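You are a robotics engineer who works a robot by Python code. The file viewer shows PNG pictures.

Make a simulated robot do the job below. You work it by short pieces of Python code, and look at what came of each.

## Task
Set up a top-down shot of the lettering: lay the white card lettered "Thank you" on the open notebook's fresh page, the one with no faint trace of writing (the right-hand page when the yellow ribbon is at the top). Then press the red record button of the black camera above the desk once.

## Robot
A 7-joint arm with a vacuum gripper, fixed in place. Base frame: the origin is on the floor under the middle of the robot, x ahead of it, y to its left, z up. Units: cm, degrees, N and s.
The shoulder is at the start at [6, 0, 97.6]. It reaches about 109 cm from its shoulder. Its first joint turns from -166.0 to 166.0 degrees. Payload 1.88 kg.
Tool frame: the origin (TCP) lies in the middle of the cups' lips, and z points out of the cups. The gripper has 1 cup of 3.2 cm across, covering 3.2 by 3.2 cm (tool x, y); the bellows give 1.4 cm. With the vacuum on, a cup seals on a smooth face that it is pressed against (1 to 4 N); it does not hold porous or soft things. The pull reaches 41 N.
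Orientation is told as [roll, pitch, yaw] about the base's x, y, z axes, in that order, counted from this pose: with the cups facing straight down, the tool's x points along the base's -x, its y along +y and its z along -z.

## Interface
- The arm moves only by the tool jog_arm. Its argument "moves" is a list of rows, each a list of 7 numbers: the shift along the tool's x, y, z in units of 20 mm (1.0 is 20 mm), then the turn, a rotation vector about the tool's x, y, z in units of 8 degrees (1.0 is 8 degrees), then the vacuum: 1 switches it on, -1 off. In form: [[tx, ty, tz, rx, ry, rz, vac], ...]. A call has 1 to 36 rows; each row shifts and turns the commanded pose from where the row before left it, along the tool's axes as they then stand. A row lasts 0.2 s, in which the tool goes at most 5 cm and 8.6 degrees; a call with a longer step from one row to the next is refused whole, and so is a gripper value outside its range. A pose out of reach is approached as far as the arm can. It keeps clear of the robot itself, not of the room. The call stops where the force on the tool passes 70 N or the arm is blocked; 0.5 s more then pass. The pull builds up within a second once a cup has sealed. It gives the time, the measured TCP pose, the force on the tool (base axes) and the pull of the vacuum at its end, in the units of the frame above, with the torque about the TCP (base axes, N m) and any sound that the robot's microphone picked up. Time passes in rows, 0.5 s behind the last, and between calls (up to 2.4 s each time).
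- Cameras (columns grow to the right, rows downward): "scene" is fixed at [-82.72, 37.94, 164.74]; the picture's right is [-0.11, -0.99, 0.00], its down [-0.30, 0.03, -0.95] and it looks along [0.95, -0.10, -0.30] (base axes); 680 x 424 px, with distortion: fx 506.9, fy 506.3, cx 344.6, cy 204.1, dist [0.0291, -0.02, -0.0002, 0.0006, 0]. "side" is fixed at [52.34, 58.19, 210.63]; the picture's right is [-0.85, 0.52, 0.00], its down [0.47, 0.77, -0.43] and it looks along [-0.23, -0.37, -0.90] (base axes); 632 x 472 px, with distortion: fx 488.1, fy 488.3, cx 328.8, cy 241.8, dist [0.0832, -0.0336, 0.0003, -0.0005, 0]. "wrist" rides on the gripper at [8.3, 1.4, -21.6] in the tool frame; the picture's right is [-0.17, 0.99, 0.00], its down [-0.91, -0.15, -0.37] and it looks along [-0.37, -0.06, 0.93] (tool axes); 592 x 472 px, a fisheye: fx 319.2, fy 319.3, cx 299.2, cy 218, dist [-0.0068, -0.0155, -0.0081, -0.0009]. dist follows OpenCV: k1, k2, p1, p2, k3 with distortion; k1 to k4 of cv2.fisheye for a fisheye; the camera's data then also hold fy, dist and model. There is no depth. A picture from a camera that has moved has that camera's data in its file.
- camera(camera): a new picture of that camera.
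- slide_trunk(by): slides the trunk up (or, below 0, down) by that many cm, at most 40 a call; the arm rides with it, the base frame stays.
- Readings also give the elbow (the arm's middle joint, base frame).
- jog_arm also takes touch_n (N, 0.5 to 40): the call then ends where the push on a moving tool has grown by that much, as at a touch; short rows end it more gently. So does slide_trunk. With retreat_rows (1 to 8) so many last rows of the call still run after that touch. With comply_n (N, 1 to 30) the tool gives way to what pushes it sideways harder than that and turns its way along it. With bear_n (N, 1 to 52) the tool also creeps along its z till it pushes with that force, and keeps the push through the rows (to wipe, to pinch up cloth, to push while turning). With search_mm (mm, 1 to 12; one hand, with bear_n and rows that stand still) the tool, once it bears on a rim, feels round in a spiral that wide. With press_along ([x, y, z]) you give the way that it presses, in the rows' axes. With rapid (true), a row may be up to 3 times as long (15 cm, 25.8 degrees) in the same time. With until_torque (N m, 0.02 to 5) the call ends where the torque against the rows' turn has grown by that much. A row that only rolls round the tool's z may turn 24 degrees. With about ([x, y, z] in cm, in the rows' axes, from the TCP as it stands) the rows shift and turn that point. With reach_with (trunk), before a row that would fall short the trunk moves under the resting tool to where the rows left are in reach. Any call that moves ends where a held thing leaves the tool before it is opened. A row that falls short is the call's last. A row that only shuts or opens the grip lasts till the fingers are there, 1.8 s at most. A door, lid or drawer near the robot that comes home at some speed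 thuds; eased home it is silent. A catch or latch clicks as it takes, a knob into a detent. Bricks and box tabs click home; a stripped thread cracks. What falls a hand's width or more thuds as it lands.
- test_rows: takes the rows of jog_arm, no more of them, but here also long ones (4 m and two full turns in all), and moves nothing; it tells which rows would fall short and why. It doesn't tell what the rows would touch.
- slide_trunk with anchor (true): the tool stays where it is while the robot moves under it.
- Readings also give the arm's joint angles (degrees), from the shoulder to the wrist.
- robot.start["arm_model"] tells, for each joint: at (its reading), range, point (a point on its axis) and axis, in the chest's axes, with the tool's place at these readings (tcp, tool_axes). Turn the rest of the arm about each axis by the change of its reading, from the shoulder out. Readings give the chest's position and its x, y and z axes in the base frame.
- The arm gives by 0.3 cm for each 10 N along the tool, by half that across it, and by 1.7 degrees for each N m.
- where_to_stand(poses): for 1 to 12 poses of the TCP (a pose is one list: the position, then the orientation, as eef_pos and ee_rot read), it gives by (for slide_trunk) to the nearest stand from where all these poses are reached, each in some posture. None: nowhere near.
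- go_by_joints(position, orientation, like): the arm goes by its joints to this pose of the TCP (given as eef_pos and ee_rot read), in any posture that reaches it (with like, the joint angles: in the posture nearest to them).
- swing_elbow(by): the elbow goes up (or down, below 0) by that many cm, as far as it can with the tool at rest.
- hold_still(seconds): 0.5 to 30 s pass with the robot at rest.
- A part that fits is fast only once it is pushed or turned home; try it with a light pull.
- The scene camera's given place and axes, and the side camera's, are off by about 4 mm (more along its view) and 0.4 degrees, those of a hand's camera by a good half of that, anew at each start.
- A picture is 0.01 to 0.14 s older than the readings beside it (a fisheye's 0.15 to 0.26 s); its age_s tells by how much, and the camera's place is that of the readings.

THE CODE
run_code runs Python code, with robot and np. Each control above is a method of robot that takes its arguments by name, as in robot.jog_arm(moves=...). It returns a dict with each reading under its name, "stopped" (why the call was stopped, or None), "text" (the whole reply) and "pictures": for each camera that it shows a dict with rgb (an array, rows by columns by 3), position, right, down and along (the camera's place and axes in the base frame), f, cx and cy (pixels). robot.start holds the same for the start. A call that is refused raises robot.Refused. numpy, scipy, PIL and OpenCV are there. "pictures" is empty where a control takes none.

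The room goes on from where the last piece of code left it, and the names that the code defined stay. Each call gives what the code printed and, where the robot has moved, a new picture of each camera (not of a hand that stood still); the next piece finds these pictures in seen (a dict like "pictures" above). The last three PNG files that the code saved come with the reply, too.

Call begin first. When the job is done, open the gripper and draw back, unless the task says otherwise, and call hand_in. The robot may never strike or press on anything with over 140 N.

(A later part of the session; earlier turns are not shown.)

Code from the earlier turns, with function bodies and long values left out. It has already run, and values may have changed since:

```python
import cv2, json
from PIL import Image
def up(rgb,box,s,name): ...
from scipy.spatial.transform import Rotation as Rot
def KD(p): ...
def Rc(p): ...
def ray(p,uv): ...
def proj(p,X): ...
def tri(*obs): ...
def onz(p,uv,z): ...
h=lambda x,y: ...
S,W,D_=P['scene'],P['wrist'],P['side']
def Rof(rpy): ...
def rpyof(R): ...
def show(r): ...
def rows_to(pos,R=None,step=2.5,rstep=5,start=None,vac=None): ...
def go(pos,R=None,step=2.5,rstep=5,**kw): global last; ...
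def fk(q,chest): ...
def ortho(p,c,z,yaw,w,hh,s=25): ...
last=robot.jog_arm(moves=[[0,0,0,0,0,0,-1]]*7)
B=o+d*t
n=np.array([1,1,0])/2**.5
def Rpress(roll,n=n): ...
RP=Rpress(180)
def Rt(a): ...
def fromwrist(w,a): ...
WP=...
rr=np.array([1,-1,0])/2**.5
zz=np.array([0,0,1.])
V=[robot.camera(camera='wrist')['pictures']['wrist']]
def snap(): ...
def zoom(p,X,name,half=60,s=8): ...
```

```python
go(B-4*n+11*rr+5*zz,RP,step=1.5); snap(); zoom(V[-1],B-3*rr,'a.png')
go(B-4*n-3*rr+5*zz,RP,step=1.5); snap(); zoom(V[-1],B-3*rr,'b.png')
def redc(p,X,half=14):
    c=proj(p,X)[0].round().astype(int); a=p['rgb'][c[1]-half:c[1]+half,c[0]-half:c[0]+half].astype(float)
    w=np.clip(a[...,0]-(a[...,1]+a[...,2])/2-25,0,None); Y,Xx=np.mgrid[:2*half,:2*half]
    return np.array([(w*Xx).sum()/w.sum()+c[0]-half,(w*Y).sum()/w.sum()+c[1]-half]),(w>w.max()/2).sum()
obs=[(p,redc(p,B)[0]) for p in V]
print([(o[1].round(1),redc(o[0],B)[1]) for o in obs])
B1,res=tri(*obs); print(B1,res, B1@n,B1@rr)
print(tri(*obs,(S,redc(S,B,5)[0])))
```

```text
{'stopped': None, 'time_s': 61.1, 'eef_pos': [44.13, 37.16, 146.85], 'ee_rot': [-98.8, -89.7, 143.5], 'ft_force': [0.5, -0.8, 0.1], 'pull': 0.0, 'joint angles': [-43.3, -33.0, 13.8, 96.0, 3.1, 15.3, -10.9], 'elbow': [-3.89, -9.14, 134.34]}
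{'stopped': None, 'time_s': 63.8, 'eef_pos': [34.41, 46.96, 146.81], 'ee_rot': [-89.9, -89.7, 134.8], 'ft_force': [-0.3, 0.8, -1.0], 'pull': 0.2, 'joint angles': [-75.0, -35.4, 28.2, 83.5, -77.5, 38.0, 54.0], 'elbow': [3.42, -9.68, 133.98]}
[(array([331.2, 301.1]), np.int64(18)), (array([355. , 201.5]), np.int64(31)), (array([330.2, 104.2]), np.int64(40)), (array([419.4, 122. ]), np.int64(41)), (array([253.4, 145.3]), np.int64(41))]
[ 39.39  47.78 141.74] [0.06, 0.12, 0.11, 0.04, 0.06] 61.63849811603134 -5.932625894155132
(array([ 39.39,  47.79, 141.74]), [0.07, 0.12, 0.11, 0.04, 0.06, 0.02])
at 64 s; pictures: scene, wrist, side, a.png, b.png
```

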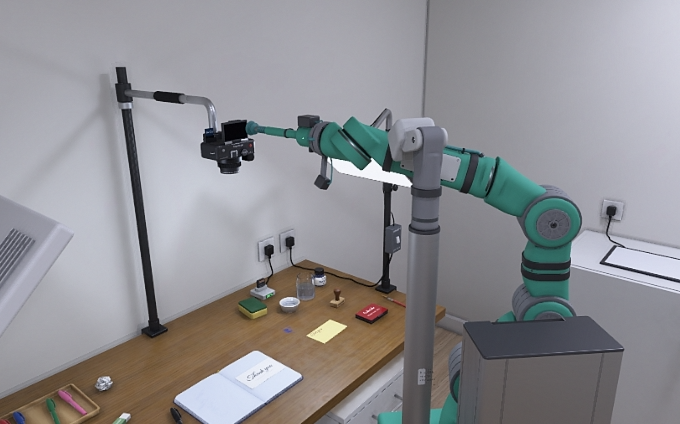

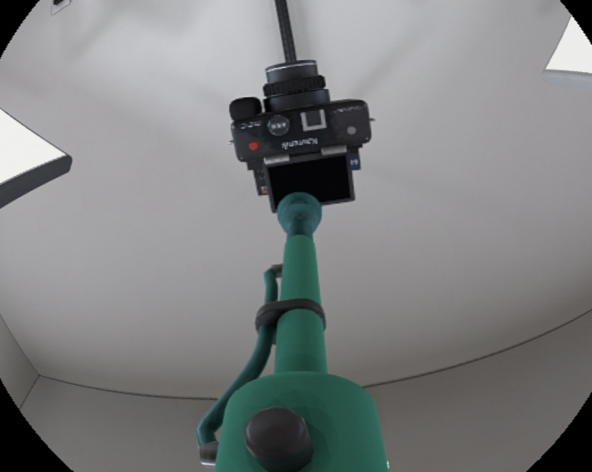

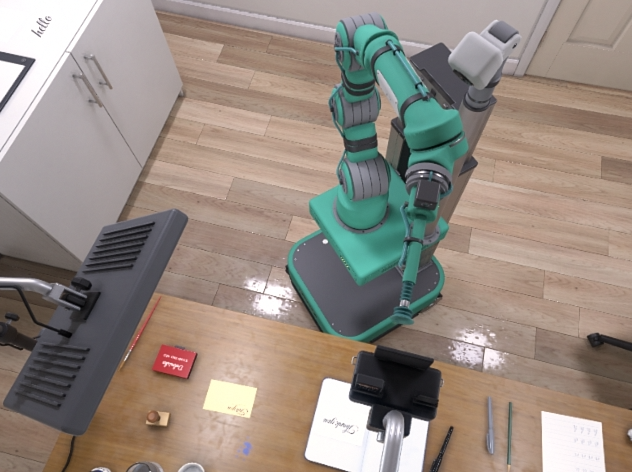

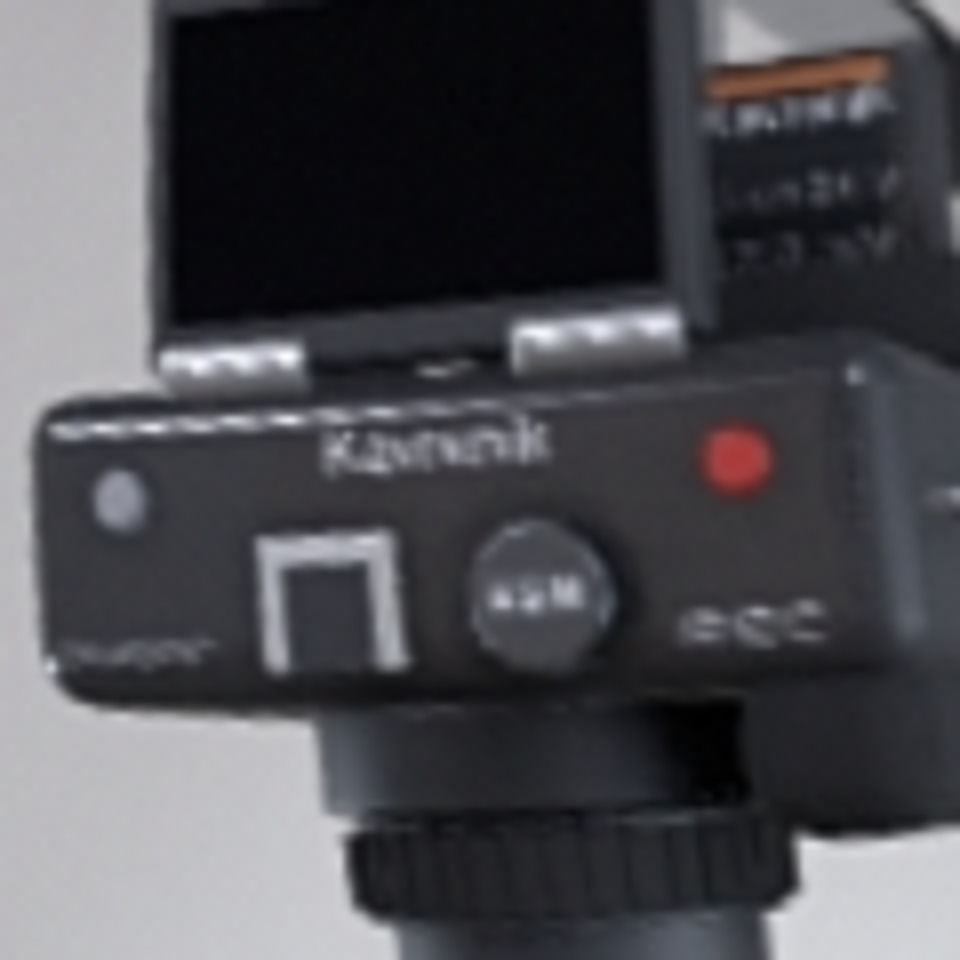

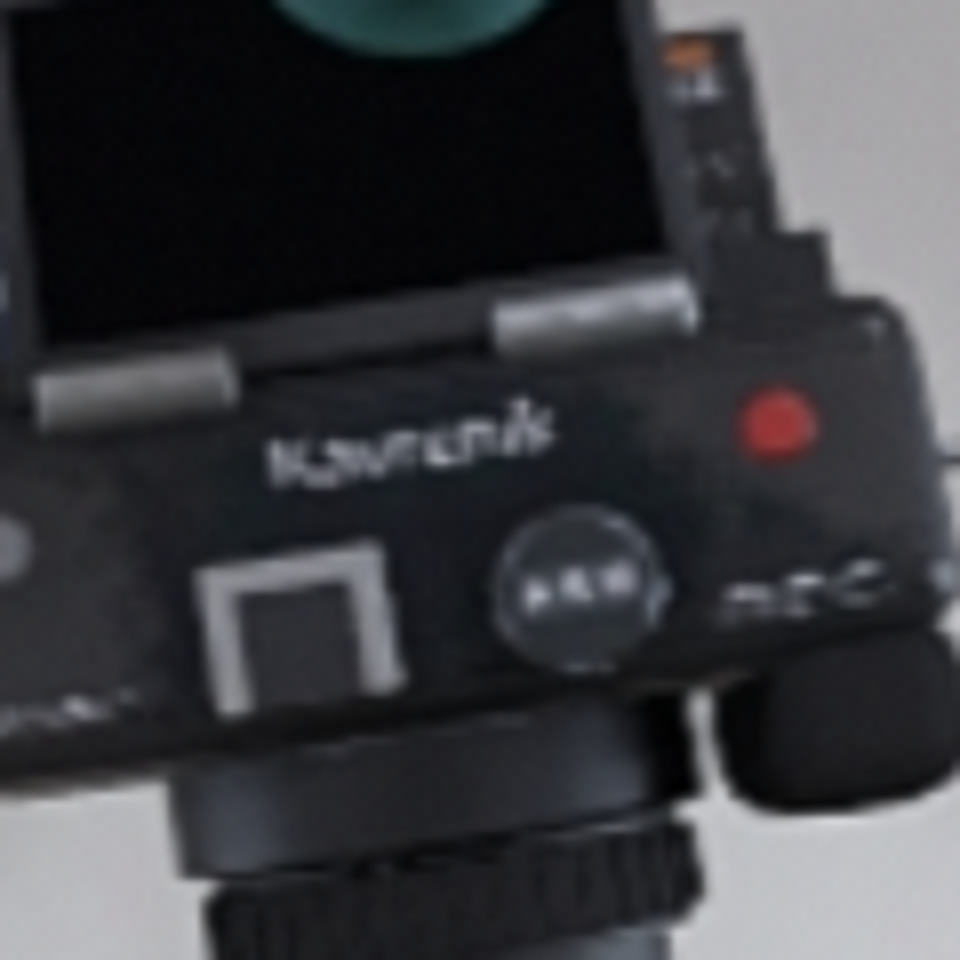

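```python
def face(p,C,w=14,hh=8,s=50):
    U,Vv=np.meshgrid((np.arange(int(w*s))+.5)/s-w/2,hh/2-(np.arange(int(hh*s))+.5)/s)
    X=(C+U[...,None]*rr+Vv[...,None]*zz).reshape(-1,3)
    uv=proj(p,X).reshape(U.shape+(2,)).astype(np.float32)
    return cv2.remap(p['rgb'],uv[...,0],uv[...,1],cv2.INTER_CUBIC)
ims=[]
for p in V[1:5]:
    im=face(p,B1-4*rr); im=(255*(im/255.)**0.65).astype(np.uint8)
    cv2.circle(im,(550,200),80,(0,255,0),1); ims.append(im)
Image.fromarray(np.vstack([np.hstack(ims[:2]),np.hstack(ims[2:])])).save('a.png')
```

```text
at 64 s; pictures: a.png
```

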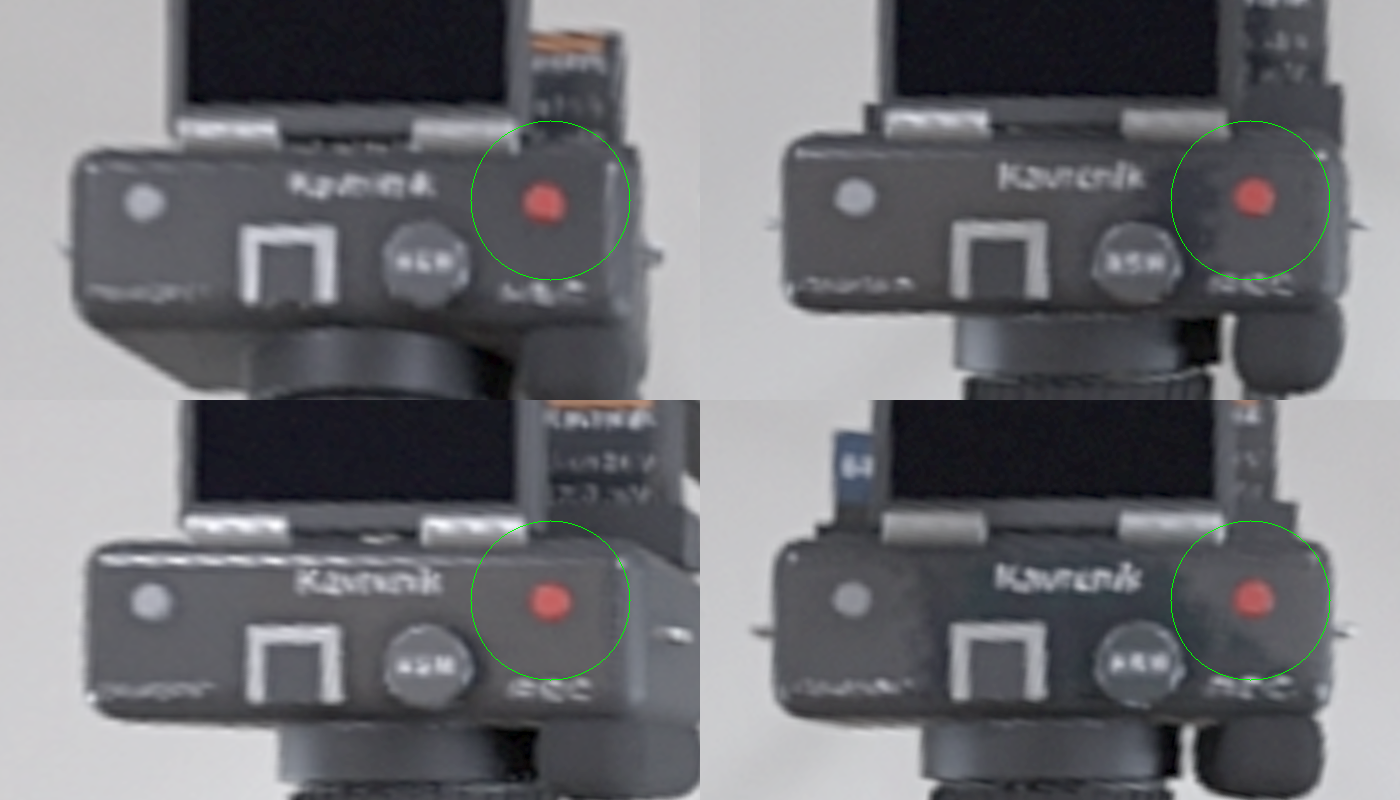

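```python
T=B1+0.4*rr+0.05*zz
def rel(): 
    d=np.array(last['eef_pos'])-B1; print('rel n,r,z',(d@n).round(2),(d@rr).round(2),d[2].round(2),'toolz',Rof(last['ee_rot'])[:,2].round(3))
go(T-4*n,RP,step=1.2); rel()
go(T-1.5*n,RP,step=0.4); rel()
p=snap(); zoom(p,B1-1*rr,'a.png')
before={k:robot.camera(camera=k)['pictures'][k] for k in ('scene','side')}
up(before['scene']['rgb'],(190,105,290,185),9,'b.png')
up(before['side']['rgb'],(320,290,460,430),6,'c.png')
```

```text
{'stopped': None, 'time_s': 66.6, 'eef_pos': [36.84, 44.71, 141.75], 'ee_rot': [109.7, -89.6, -64.5], 'ft_force': [0.0, 0.1, 0.0], 'pull': 0.1, 'joint angles': [-68.0, -42.7, 33.8, 91.2, -79.8, 27.8, 64.5], 'elbow': [1.02, -11.56, 132.78]}
rel n,r,z -3.97 0.37 0.01 toolz [0.705 0.71  0.002]
{'stopped': None, 'time_s': 68.5, 'eef_pos': [38.55, 46.37, 141.83], 'ee_rot': [6.0, -89.7, 39.2], 'ft_force': [0.6, 0.5, -0.9], 'pull': 0.1, 'joint angles': [-66.0, -38.9, 33.3, 88.6, -78.1, 25.5, 64.0], 'elbow': [1.83, -9.61, 133.42]}
rel n,r,z -1.59 0.4 0.09 toolz [ 0.705  0.71  -0.005]
at 69 s; pictures: scene, wrist, side, a.png, b.png, c.png
```

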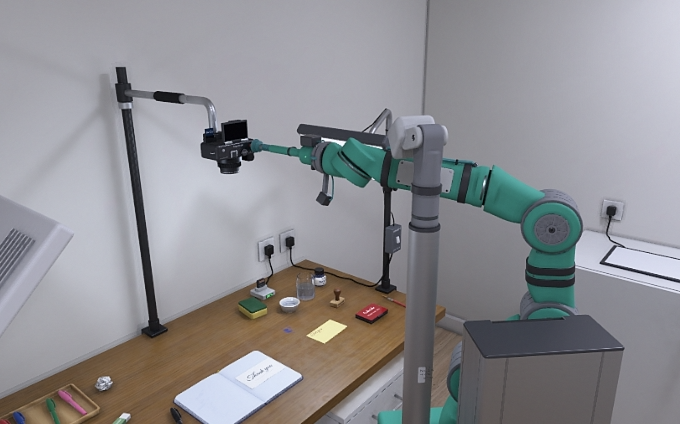

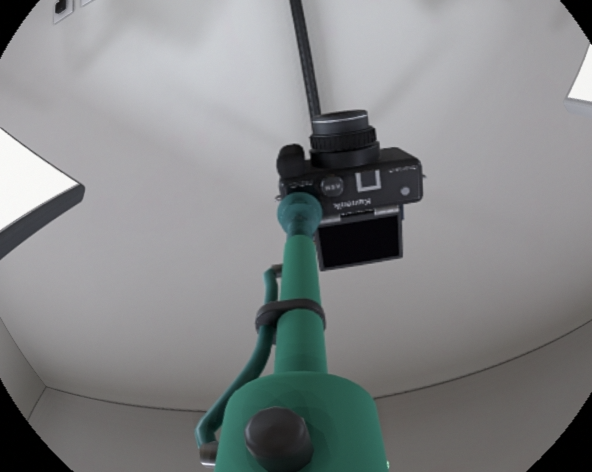

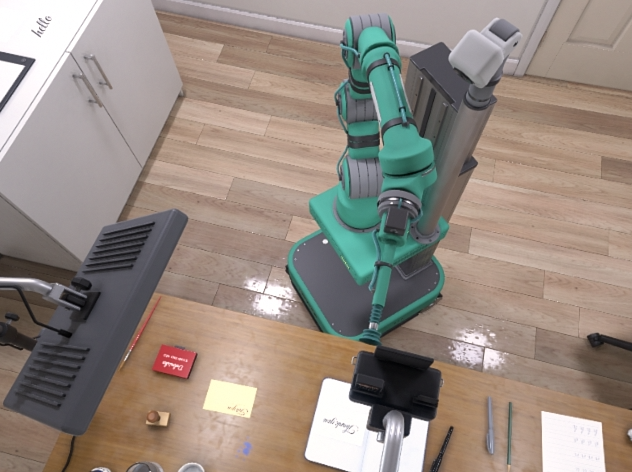

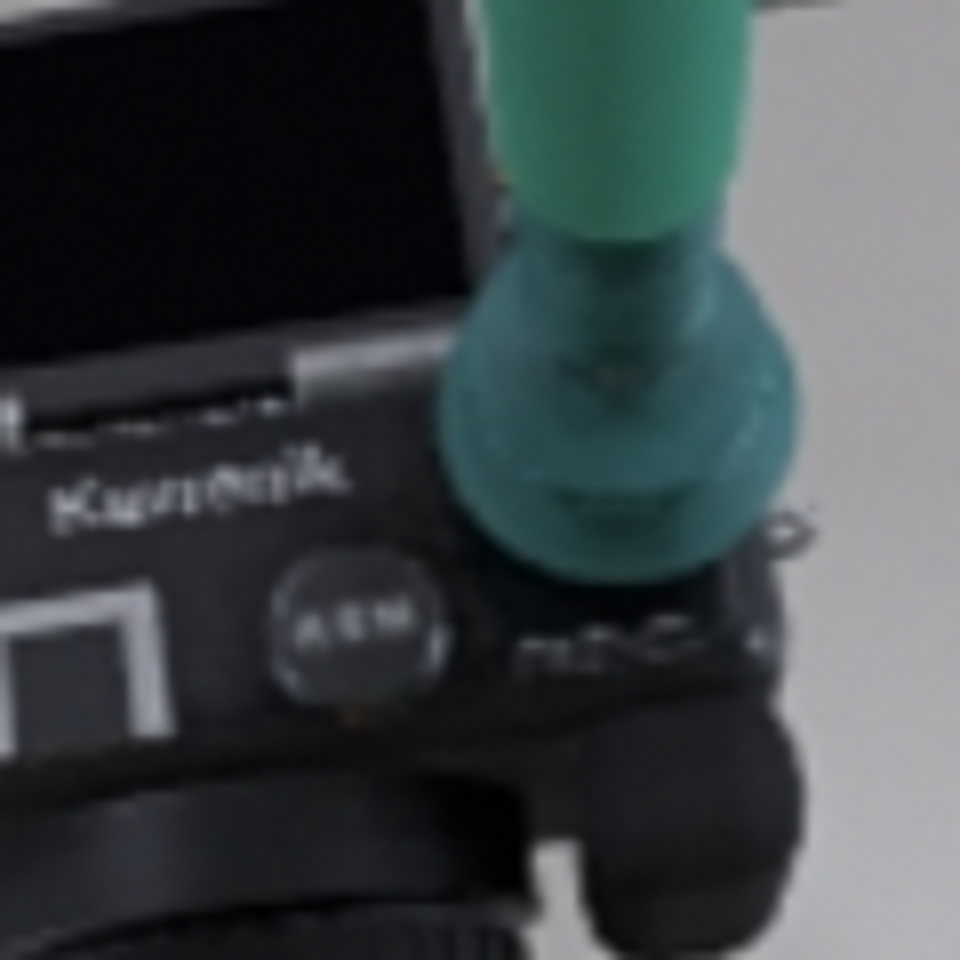

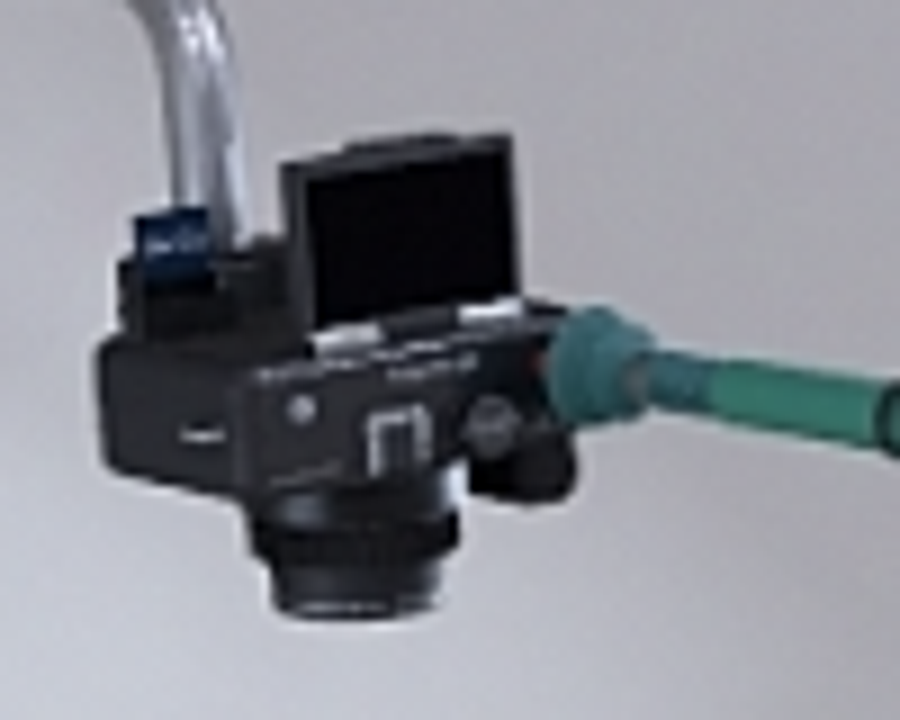

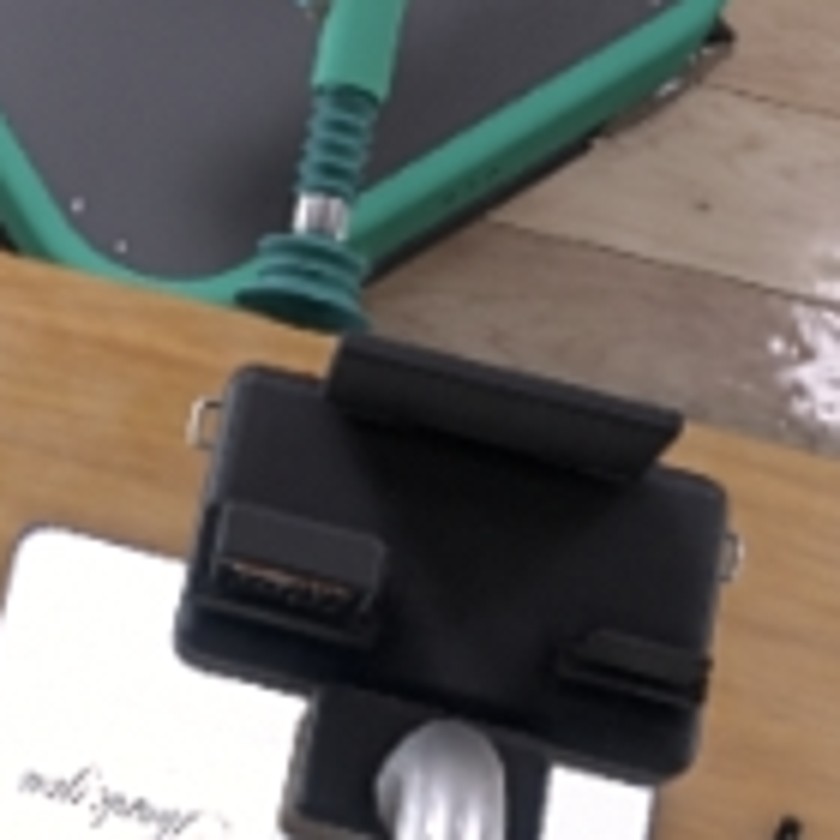

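```python
rows=[[0,0,0.05,0,0,0,-1]]*35
last=robot.jog_arm(moves=rows,touch_n=7); print(last['text']); rel()
pr=last['pictures']
last=robot.jog_arm(moves=[[0,0,-0.4,0,0,0,-1]]*6); print(last['text']); rel()
if 'wrist' in pr: zoom(pr['wrist'],B1-2*rr,'a.png')
if 'scene' in pr: up(pr['scene']['rgb'],(190,105,290,185),9,'b.png')
p=snap(); zoom(p,B1-3*rr+1*zz,'c.png',half=80,s=6)
```

```text
time_s: 76.4
eef_pos: [40.59, 48.49, 141.86]
ee_rot: [-37.7, -90.1, 82.9]
ft_force: [-4.5, -4.8, -1.3]
wrist_torque: [0.03, -0.08, 0.0]
pull: 0.1
joint angles: [-63.9, -35.4, 34.5, 84.9, -78.4, 22.7, 66.0]
elbow: [2.32, -7.13, 134.07]
joints allow a turn about the tool's z of: [150.0, -250.0]
trunk travel left (down, up): [-42.3, 16.7]
chest position: [-0.16, 0.06, 97.87]
chest axes: [[1.0, 0.0, 0.0006], [0.0, 1.0, -0.0002], [-0.0006, 0.0002, 1.0]]
stopped in row 35: the force on the tool changed by as much as was asked; the commanded pose now lies on the row's line, as far along as the tool got
rel n,r,z 1.35 0.35 0.12 toolz [0.705 0.71  0.001]
time_s: 78.2
eef_pos: [37.34, 45.22, 141.78]
ee_rot: [5.2, -89.8, 40.1]
ft_force: [-0.7, 0.3, 0.1]
wrist_torque: [0.01, -0.01, -0.01]
pull: 0.0
joint angles: [-67.2, -41.6, 33.7, 90.3, -78.4, 27.0, 63.3]
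elbow: [1.39, -11.2, 133.26]
joints allow a turn about the tool's z of: [140.0, -240.0]
trunk travel left (down, up): [-42.3, 16.7]
chest position: [-0.14, 0.08, 97.87]
chest axes: [[1.0, 0.0, 0.0004], [0.0, 1.0, -0.0004], [-0.0004, 0.0004, 1.0]]
rel n,r,z -3.26 0.36 0.04 toolz [ 0.703  0.711 -0.003]
at 79 s; pictures: scene, wrist, side, c.png
```

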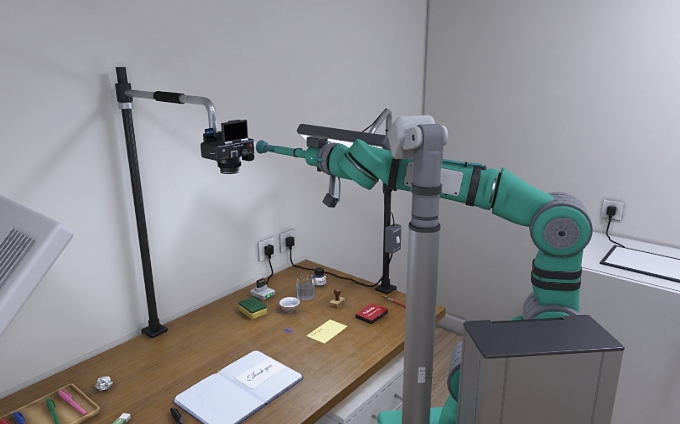

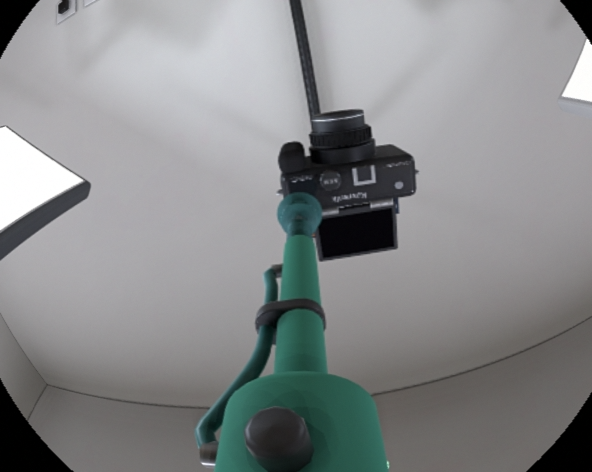

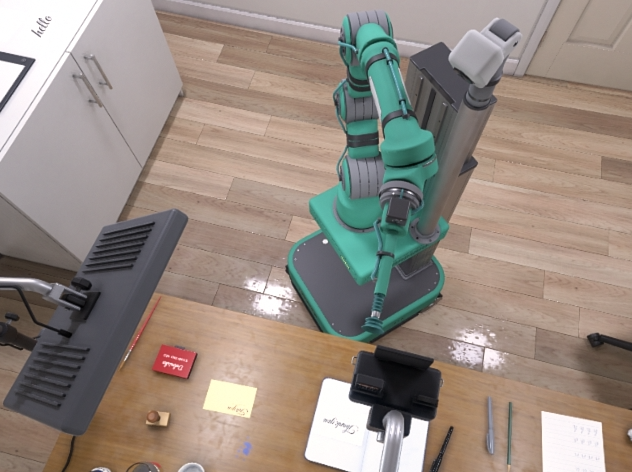

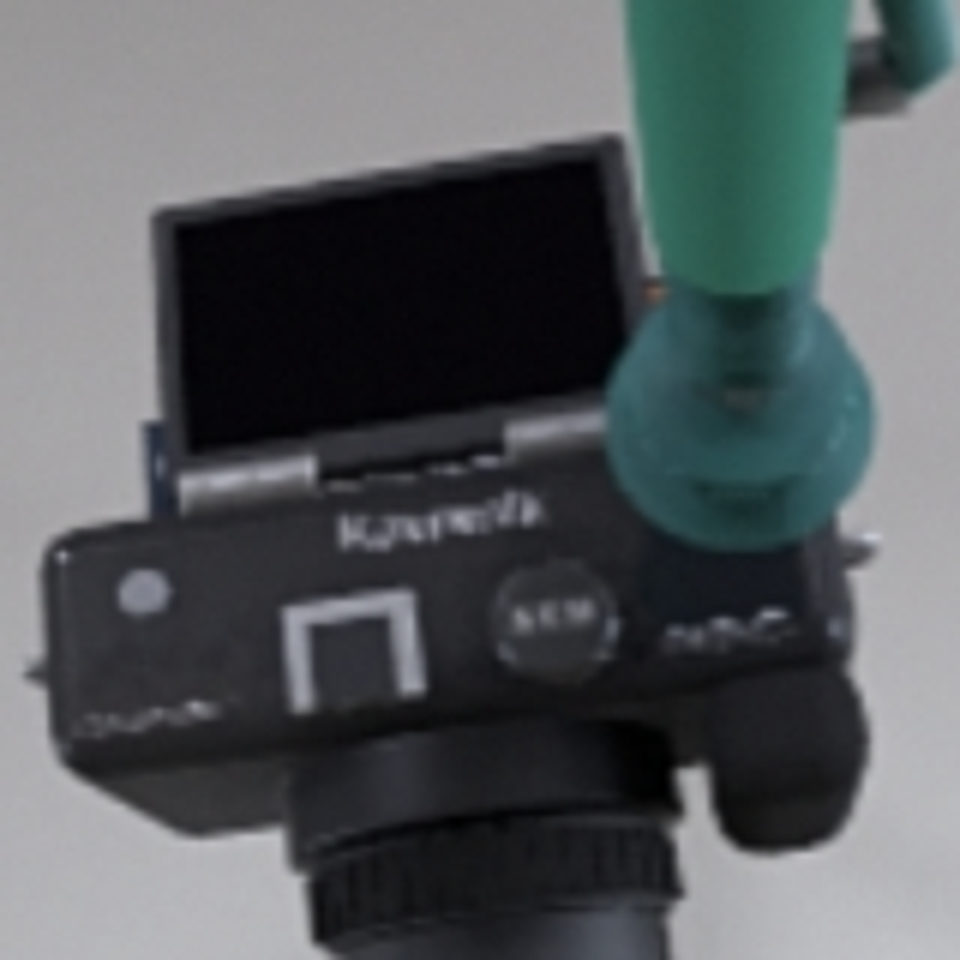

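```python
go(B-5*n+4*rr+7*zz,RP,step=1.5); A2=snap()
go(B-6*n+5*rr-2*zz,RP,step=1.5); A1=snap()
g=lambda im:(255*(im/255.)**0.65).astype(np.uint8)
ims=[g(face(p,B1-4*rr,w=16,hh=16,s=40)) for p in (V[1],A1,V[2],A2)]
Image.fromarray(np.vstack([np.hstack(ims[:2]),np.hstack(ims[2:])])).save('a.png')
sc=robot.camera(camera='scene')['pictures']['scene']; sd=robot.camera(camera='side')['pictures']['side']
Image.fromarray(np.hstack([S['rgb'][105:185,190:270],sc['rgb'][105:185,190:270]])).resize((1440,720),Image.BICUBIC).save('b.png')
Image.fromarray(np.hstack([D_['rgb'][335:445,340:450],sd['rgb'][335:445,340:450]])).resize((1320,660),Image.BICUBIC).save('c.png')
```

```text
{'stopped': None, 'time_s': 80.5, 'eef_pos': [38.62, 41.31, 148.73], 'ee_rot': [-145.6, -89.7, -169.5], 'ft_force': [-0.1, 0.4, 0.0], 'pull': 0.0, 'joint angles': [-61.0, -34.9, 18.8, 90.0, -52.8, 26.0, 37.2], 'elbow': [-0.23, -11.29, 134.38]}
{'stopped': None, 'time_s': 82.9, 'eef_pos': [38.36, 39.97, 139.97], 'ee_rot': [107.7, -89.8, -62.6], 'ft_force': [0.3, -1.0, 0.9], 'pull': 0.0, 'joint angles': [-59.4, -48.8, 33.8, 97.8, -68.9, 18.6, 58.8], 'elbow': [-2.16, -14.25, 131.29]}
at 83 s; pictures: scene, wrist, side, a.png, b.png, c.png
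```

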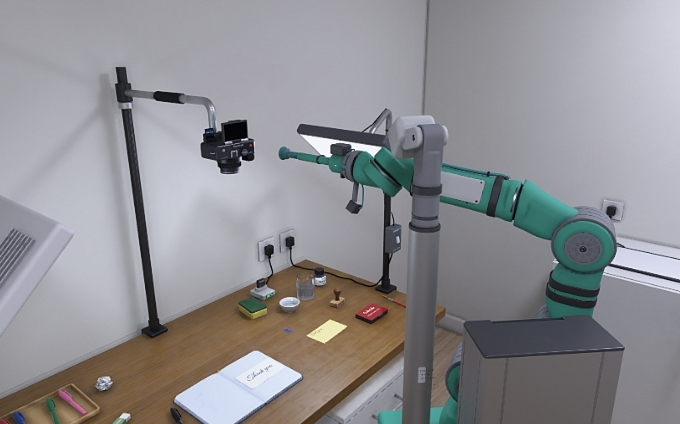

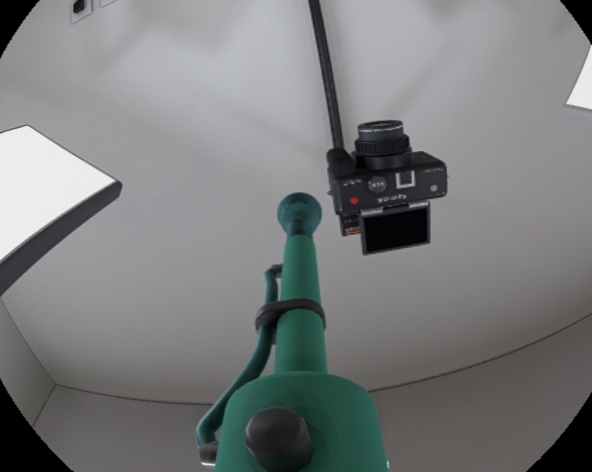

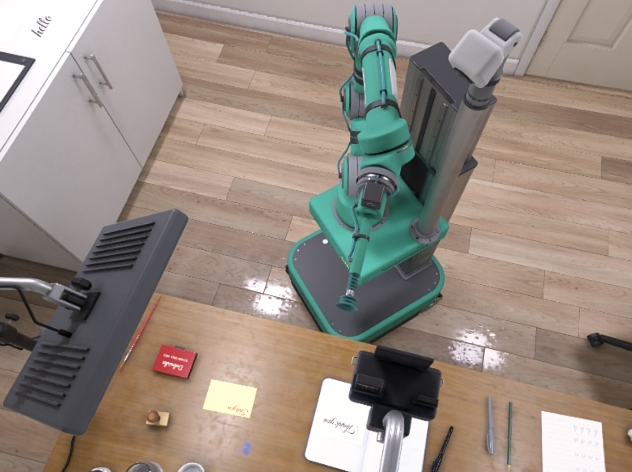

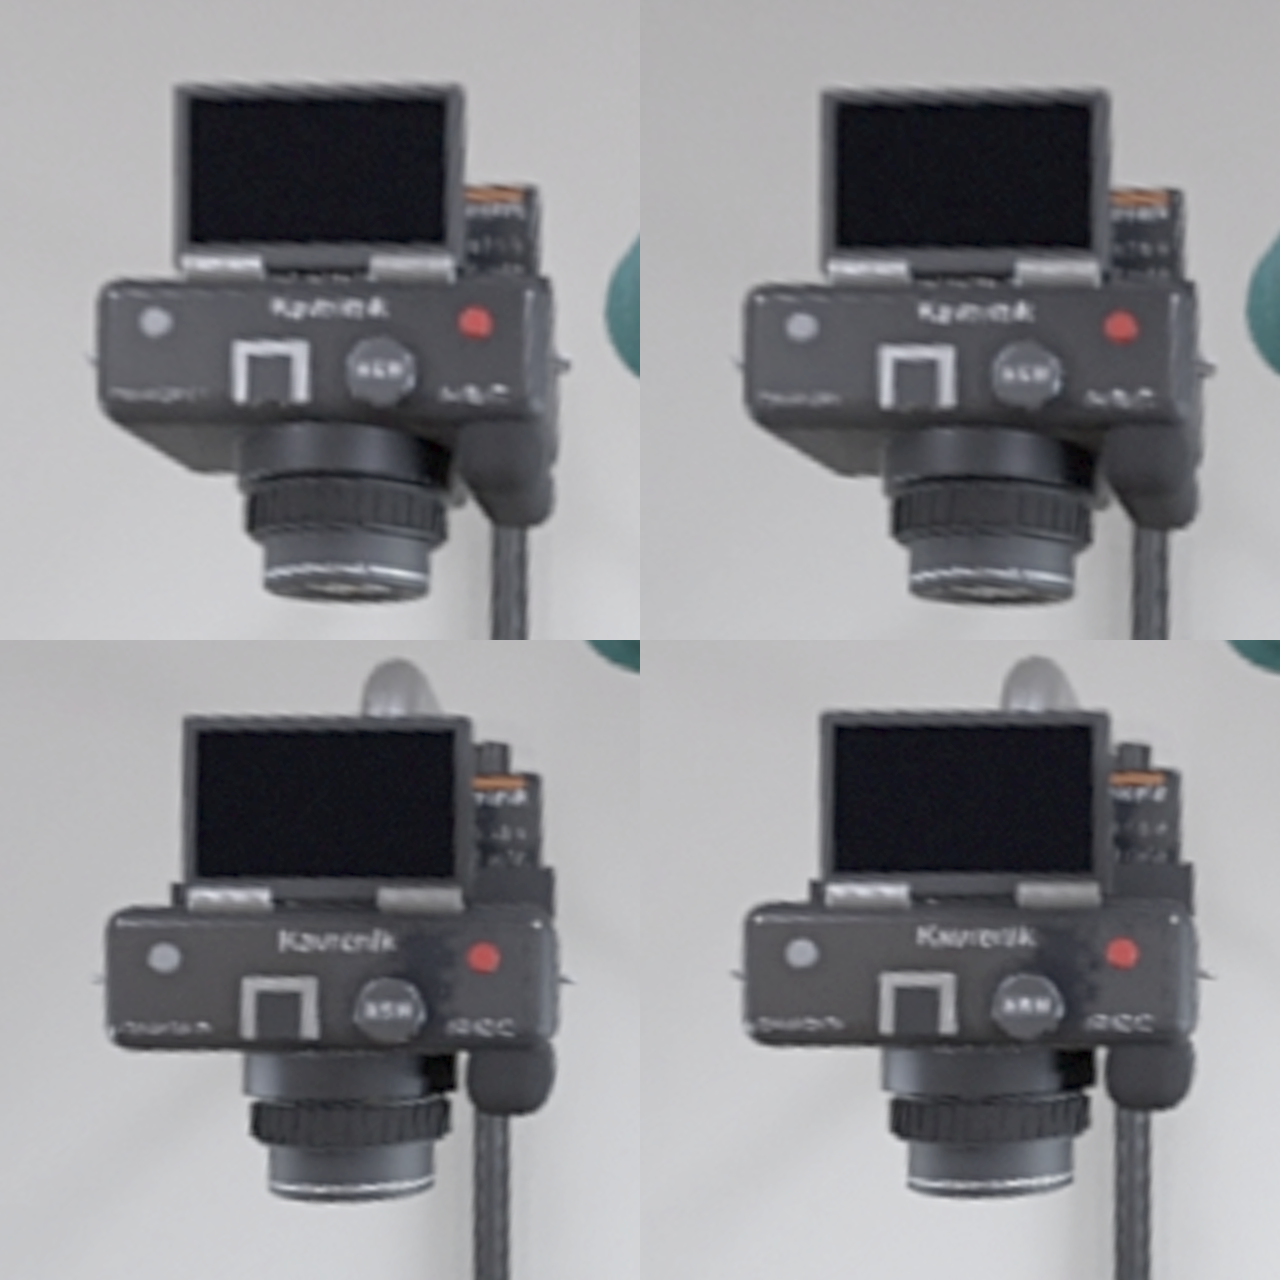

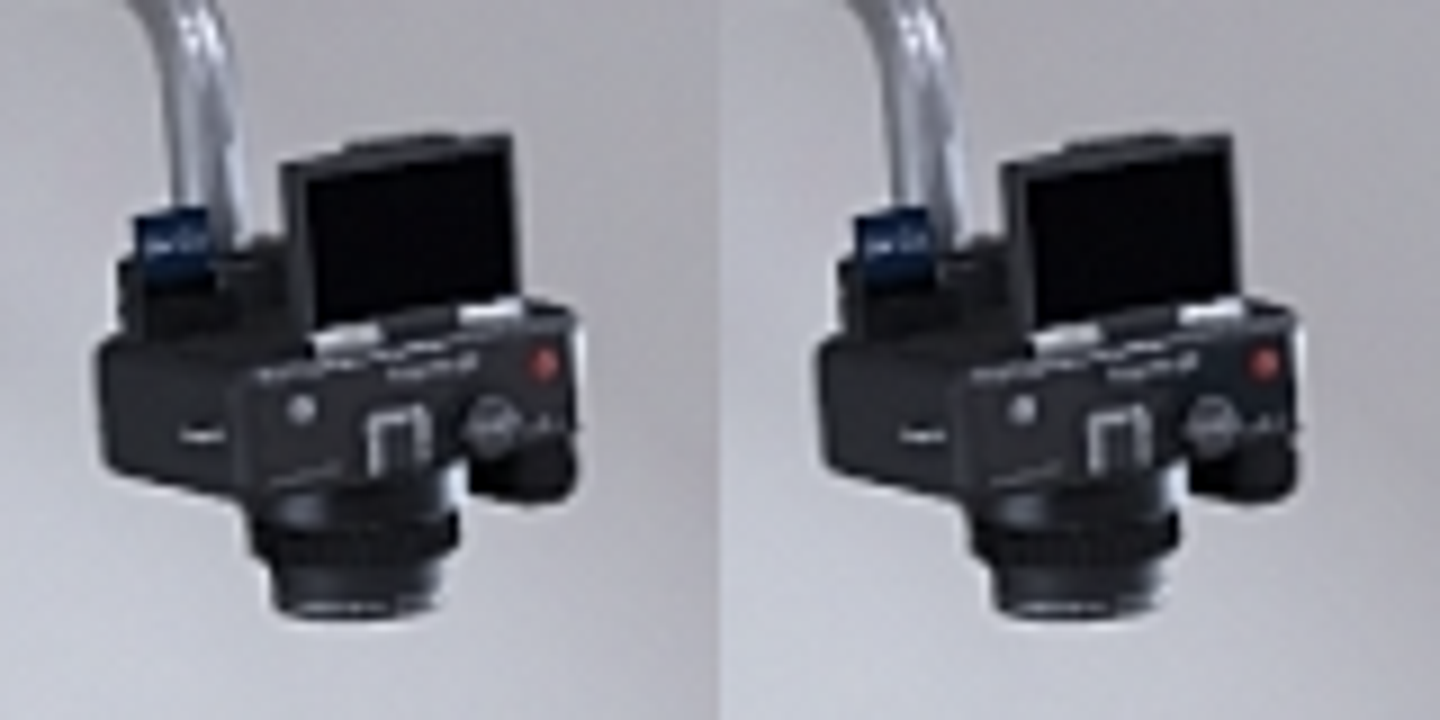

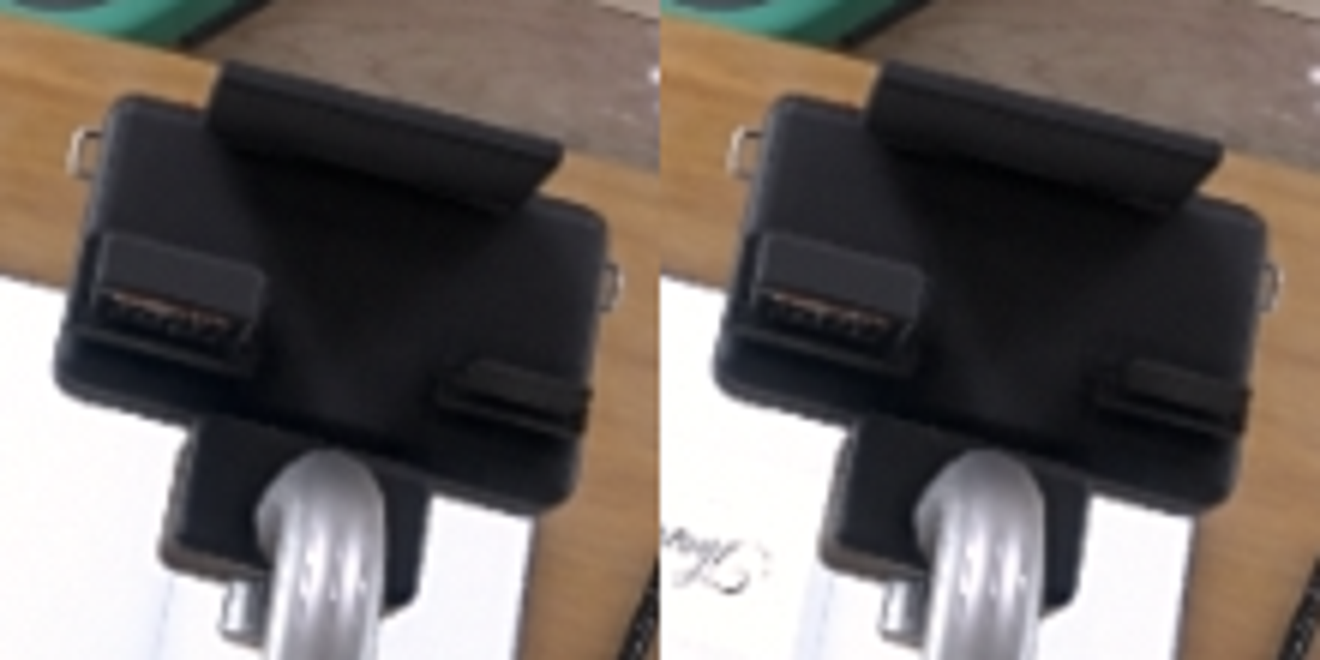

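```python
import time
tq=[]
for i in range(6):
    r=robot.hold_still(seconds=0.5); tq.append(list(r['ft_force'])+list(r['wrist_torque']))
print(np.array(tq))
go([36.3,40,128],RP,step=1.5)
ims=[g(face(V[0],B1-4*rr-2*zz,w=16,hh=16,s=25))]
for i in range(5):
    p=snap(); ims.append(g(face(p,B1-4*rr-2*zz,w=16,hh=16,s=25)))
Image.fromarray(np.vstack([np.hstack(ims[:3]),np.hstack(ims[3:])])).save('a.png')
```

```text
[[ 0.2  -0.8  -0.3  -0.01  0.02 -0.01]
 [ 0.2  -1.3  -0.1   0.01  0.02  0.03]
 [-0.3   0.3  -0.4  -0.01  0.    0.01]
 [ 0.4   0.4   0.    0.03 -0.02  0.01]
 [ 0.1   0.1   0.3   0.   -0.03  0.  ]
 [-0.2  -0.1  -0.1  -0.03 -0.02  0.02]]
{'stopped': None, 'time_s': 88.7, 'eef_pos': [36.34, 40.06, 127.8], 'ee_rot': [-20.6, -89.9, 65.7], 'ft_force': [-0.6, -0.8, 0.0], 'pull': 0.1, 'joint angles': [-64.5, -71.9, 63.2, 99.1, -96.3, 22.7, 84.9], 'elbow': [-1.63, -16.27, 124.74]}
at 91 s; pictures: scene, wrist, side, a.png
```

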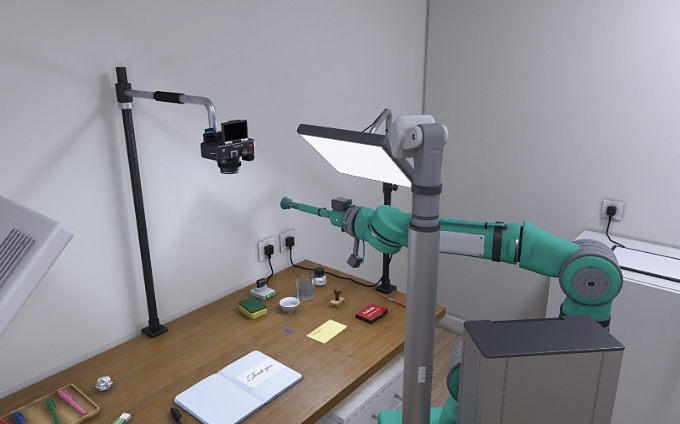

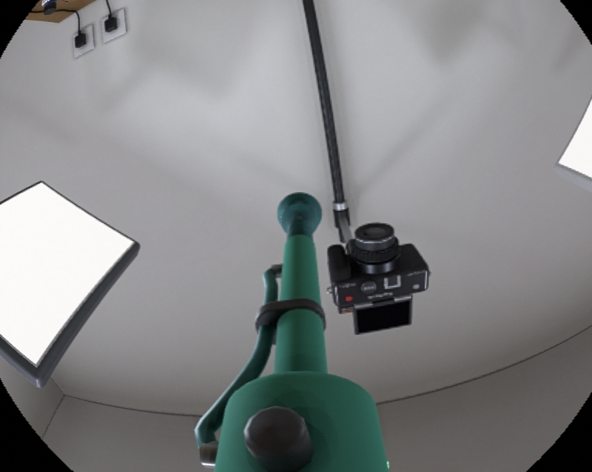

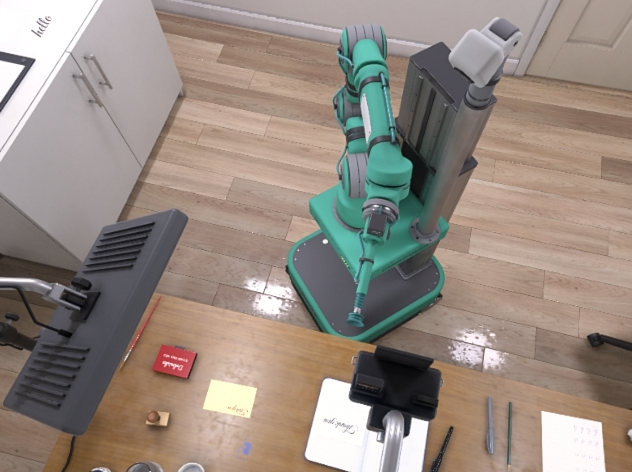

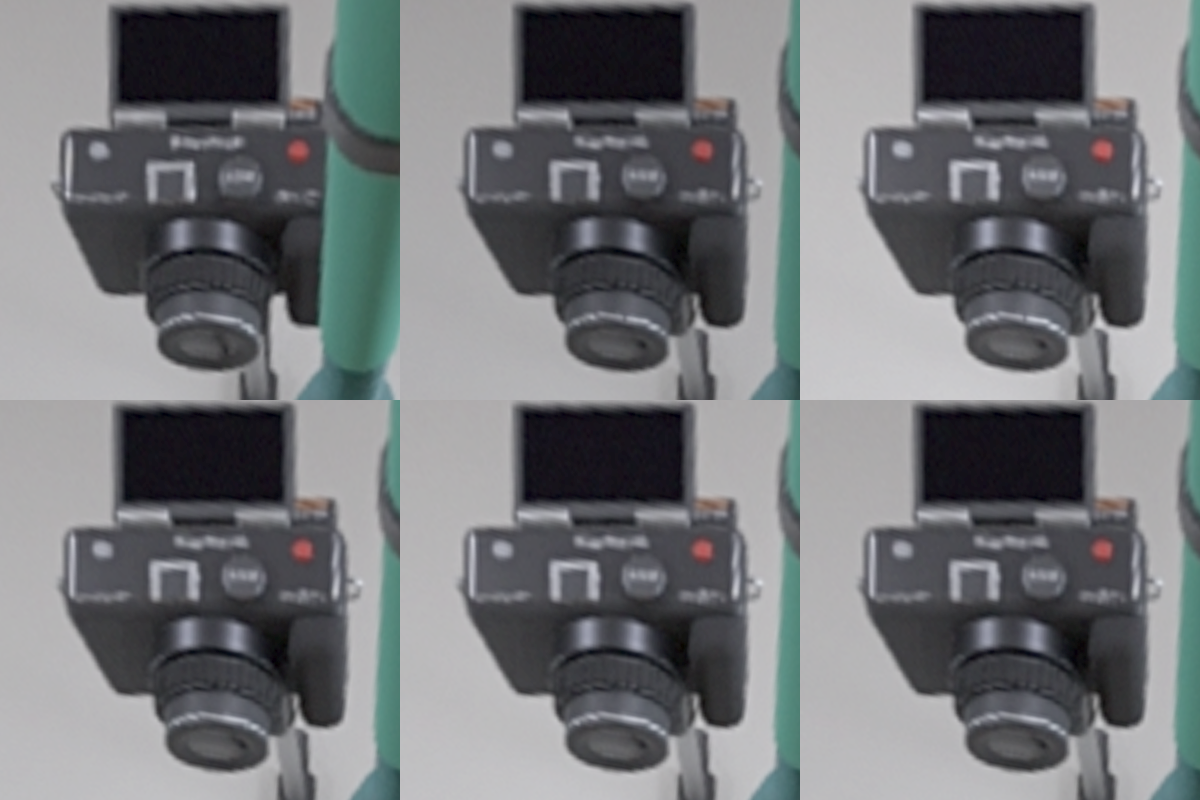

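```python
R30=Rt(120)
path=[(B1-3*n+11*rr-8*zz,Rt(100)),(B1+4*n+11*rr-3*zz,R30),(B1+9*n+10*rr,R30),(B1+12.5*n+10*rr,R30)]
cur=(np.array(last['eef_pos']),Rof(last['ee_rot'])); rows=[]
for p,R in path:
    rows+=rows_to(p,R,step=4,rstep=7,start=cur); cur=(p,R)
t=robot.test_rows(moves=rows)['text']; print(t)
if 'every row' in t:
    for p,R in path[:3]: go(p,R,step=1.2,rstep=2)
    E1=snap(); zoom(E1,B1-2*rr,'a.png',half=60,s=8)
```

```text
would fall short: row 3, 4, 5, 6 (row 3: the arm would meet the robot's body; short by 3.5 cm and 3.0 degrees; another posture of the arm reaches the last pose; with reach_with the robot looks for a place from which the rows are in reach)
at 91 s; pictures: scene, wrist, side
```

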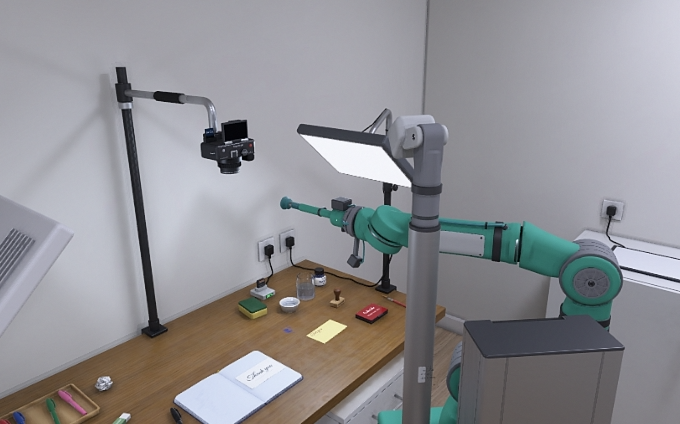

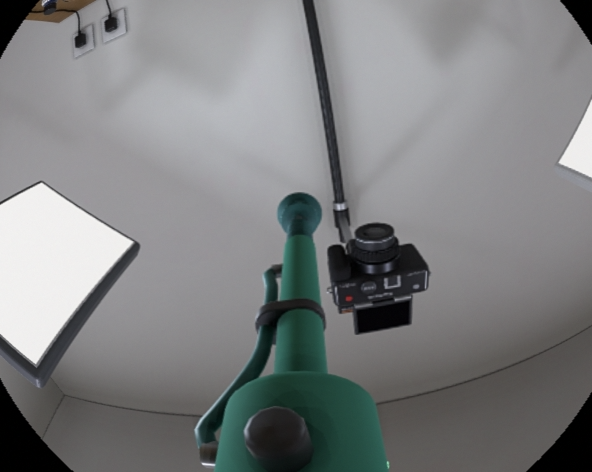

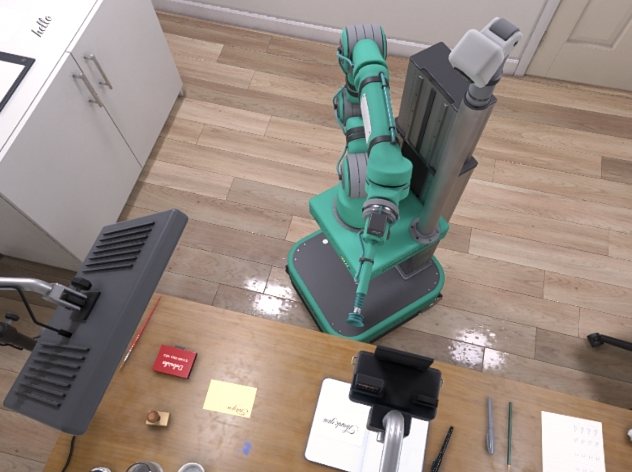

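```python
def test(path,step=3,rstep=5):
    cur=(np.array(last['eef_pos']),Rof(last['ee_rot'])); rows=[]
    for p,R in path:
        rows+=rows_to(p,R,step=step,rstep=rstep,start=cur); cur=(p,R)
    return len(rows),robot.test_rows(moves=rows)['text']
def Ry(a,yaw): return Rot.from_euler('z',yaw,degrees=True).as_matrix()@Rt(a)
cands={
 'a':[(B1+8*n+7*rr-12*zz,Rt(90)),(B1+12*n+8*rr-2*zz,Rt(115))],
 'b':[(B1+8*n+7*rr-12*zz,Ry(90,-10)),(B1+12*n+10*rr-2*zz,Ry(115,-12))],
 'c':[(B1+0*n+8*rr-10*zz,Ry(90,-15)),(B1+10*n+11*rr-2*zz,Ry(115,-15))],
 'd':[(B1+10*n+8*rr-13*zz,Rt(90)),(B1+14*n+9*rr-6*zz,Rt(110))],
}
for k,v in cands.items(): print(k,test(v))
```

```text
a (11, 'would fall short: row 10, 11 (row 10: joint 3, 5 at its end (1 is at the shoulder); short by 1.0 cm and 3.0 degrees; another posture of the arm reaches the last pose; with reach_with the robot looks for a place from which the rows are in reach)')
b (12, 'every row is in reach')
c (9, 'every row is in reach')
d (11, "would fall short: row 8, 9, 10, 11 (row 8: the arm would meet the robot's body; short by 0.4 cm and 1.0 degrees; another posture of the arm reaches the last pose; with reach_with the robot looks for a place from which the rows are in reach)")
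at 91 s; pictures: scene, wrist, side
```

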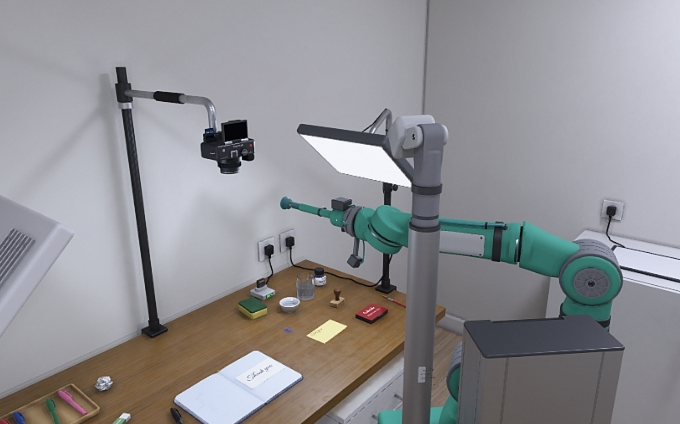

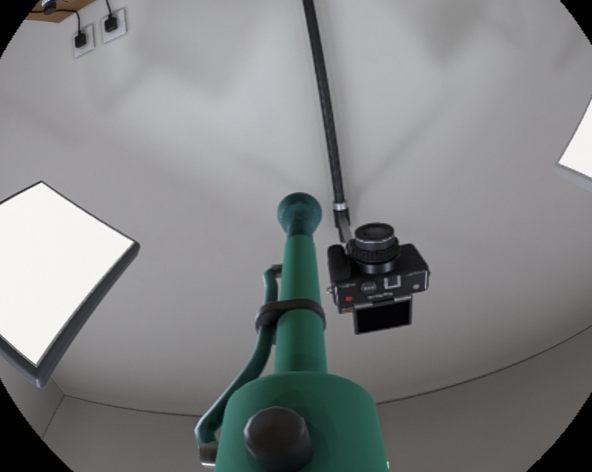

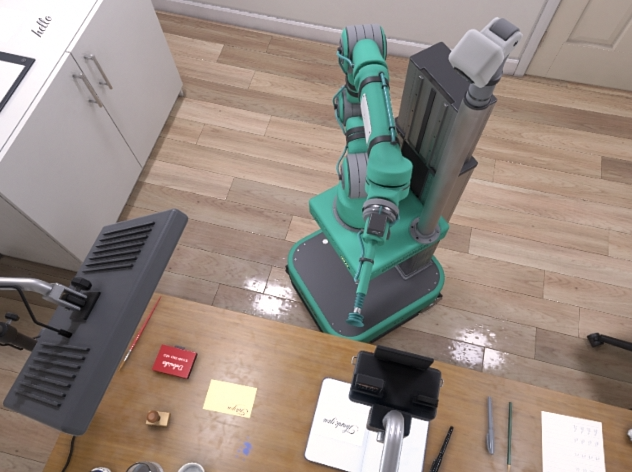

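```python
path=[(B1+6*n+9*rr-12*zz,Ry(90,-14)),(B1+11*n+13*rr-3*zz,Ry(115,-15))]
t=test(path); print(t)
if 'every row' in t[1]:
    for p,R in path: go(p,R,step=1.0,rstep=1.5)
    E1=snap(); zoom(E1,B1-2*rr,'a.png',half=60,s=8)
    d=E1['position']-B1; print(d@n,d@rr,d[2])
```

```text
(11, 'every row is in reach')
{'stopped': None, 'time_s': 94.7, 'eef_pos': [50.08, 45.55, 129.78], 'ee_rot': [-41.8, -89.9, 72.7], 'ft_force': [0.3, -0.2, -0.1], 'pull': 0.2, 'joint angles': [-59.0, -48.4, 70.7, 70.8, -103.8, 32.7, 87.8], 'elbow': [3.96, -3.12, 127.74]}
{'stopped': None, 'time_s': 98.6, 'eef_pos': [56.43, 46.45, 138.71], 'ee_rot': [-179.8, -64.9, -150.2], 'ft_force': [-0.3, 0.0, 0.2], 'pull': 0.1, 'joint angles': [-51.0, -45.3, 94.7, 43.0, -155.0, 39.6, 130.2], 'elbow': [8.11, 2.92, 123.69]}
-4.044650788387051 7.537758287448594 -19.680000000000007
at 99 s; pictures: scene, wrist, side, a.png
```

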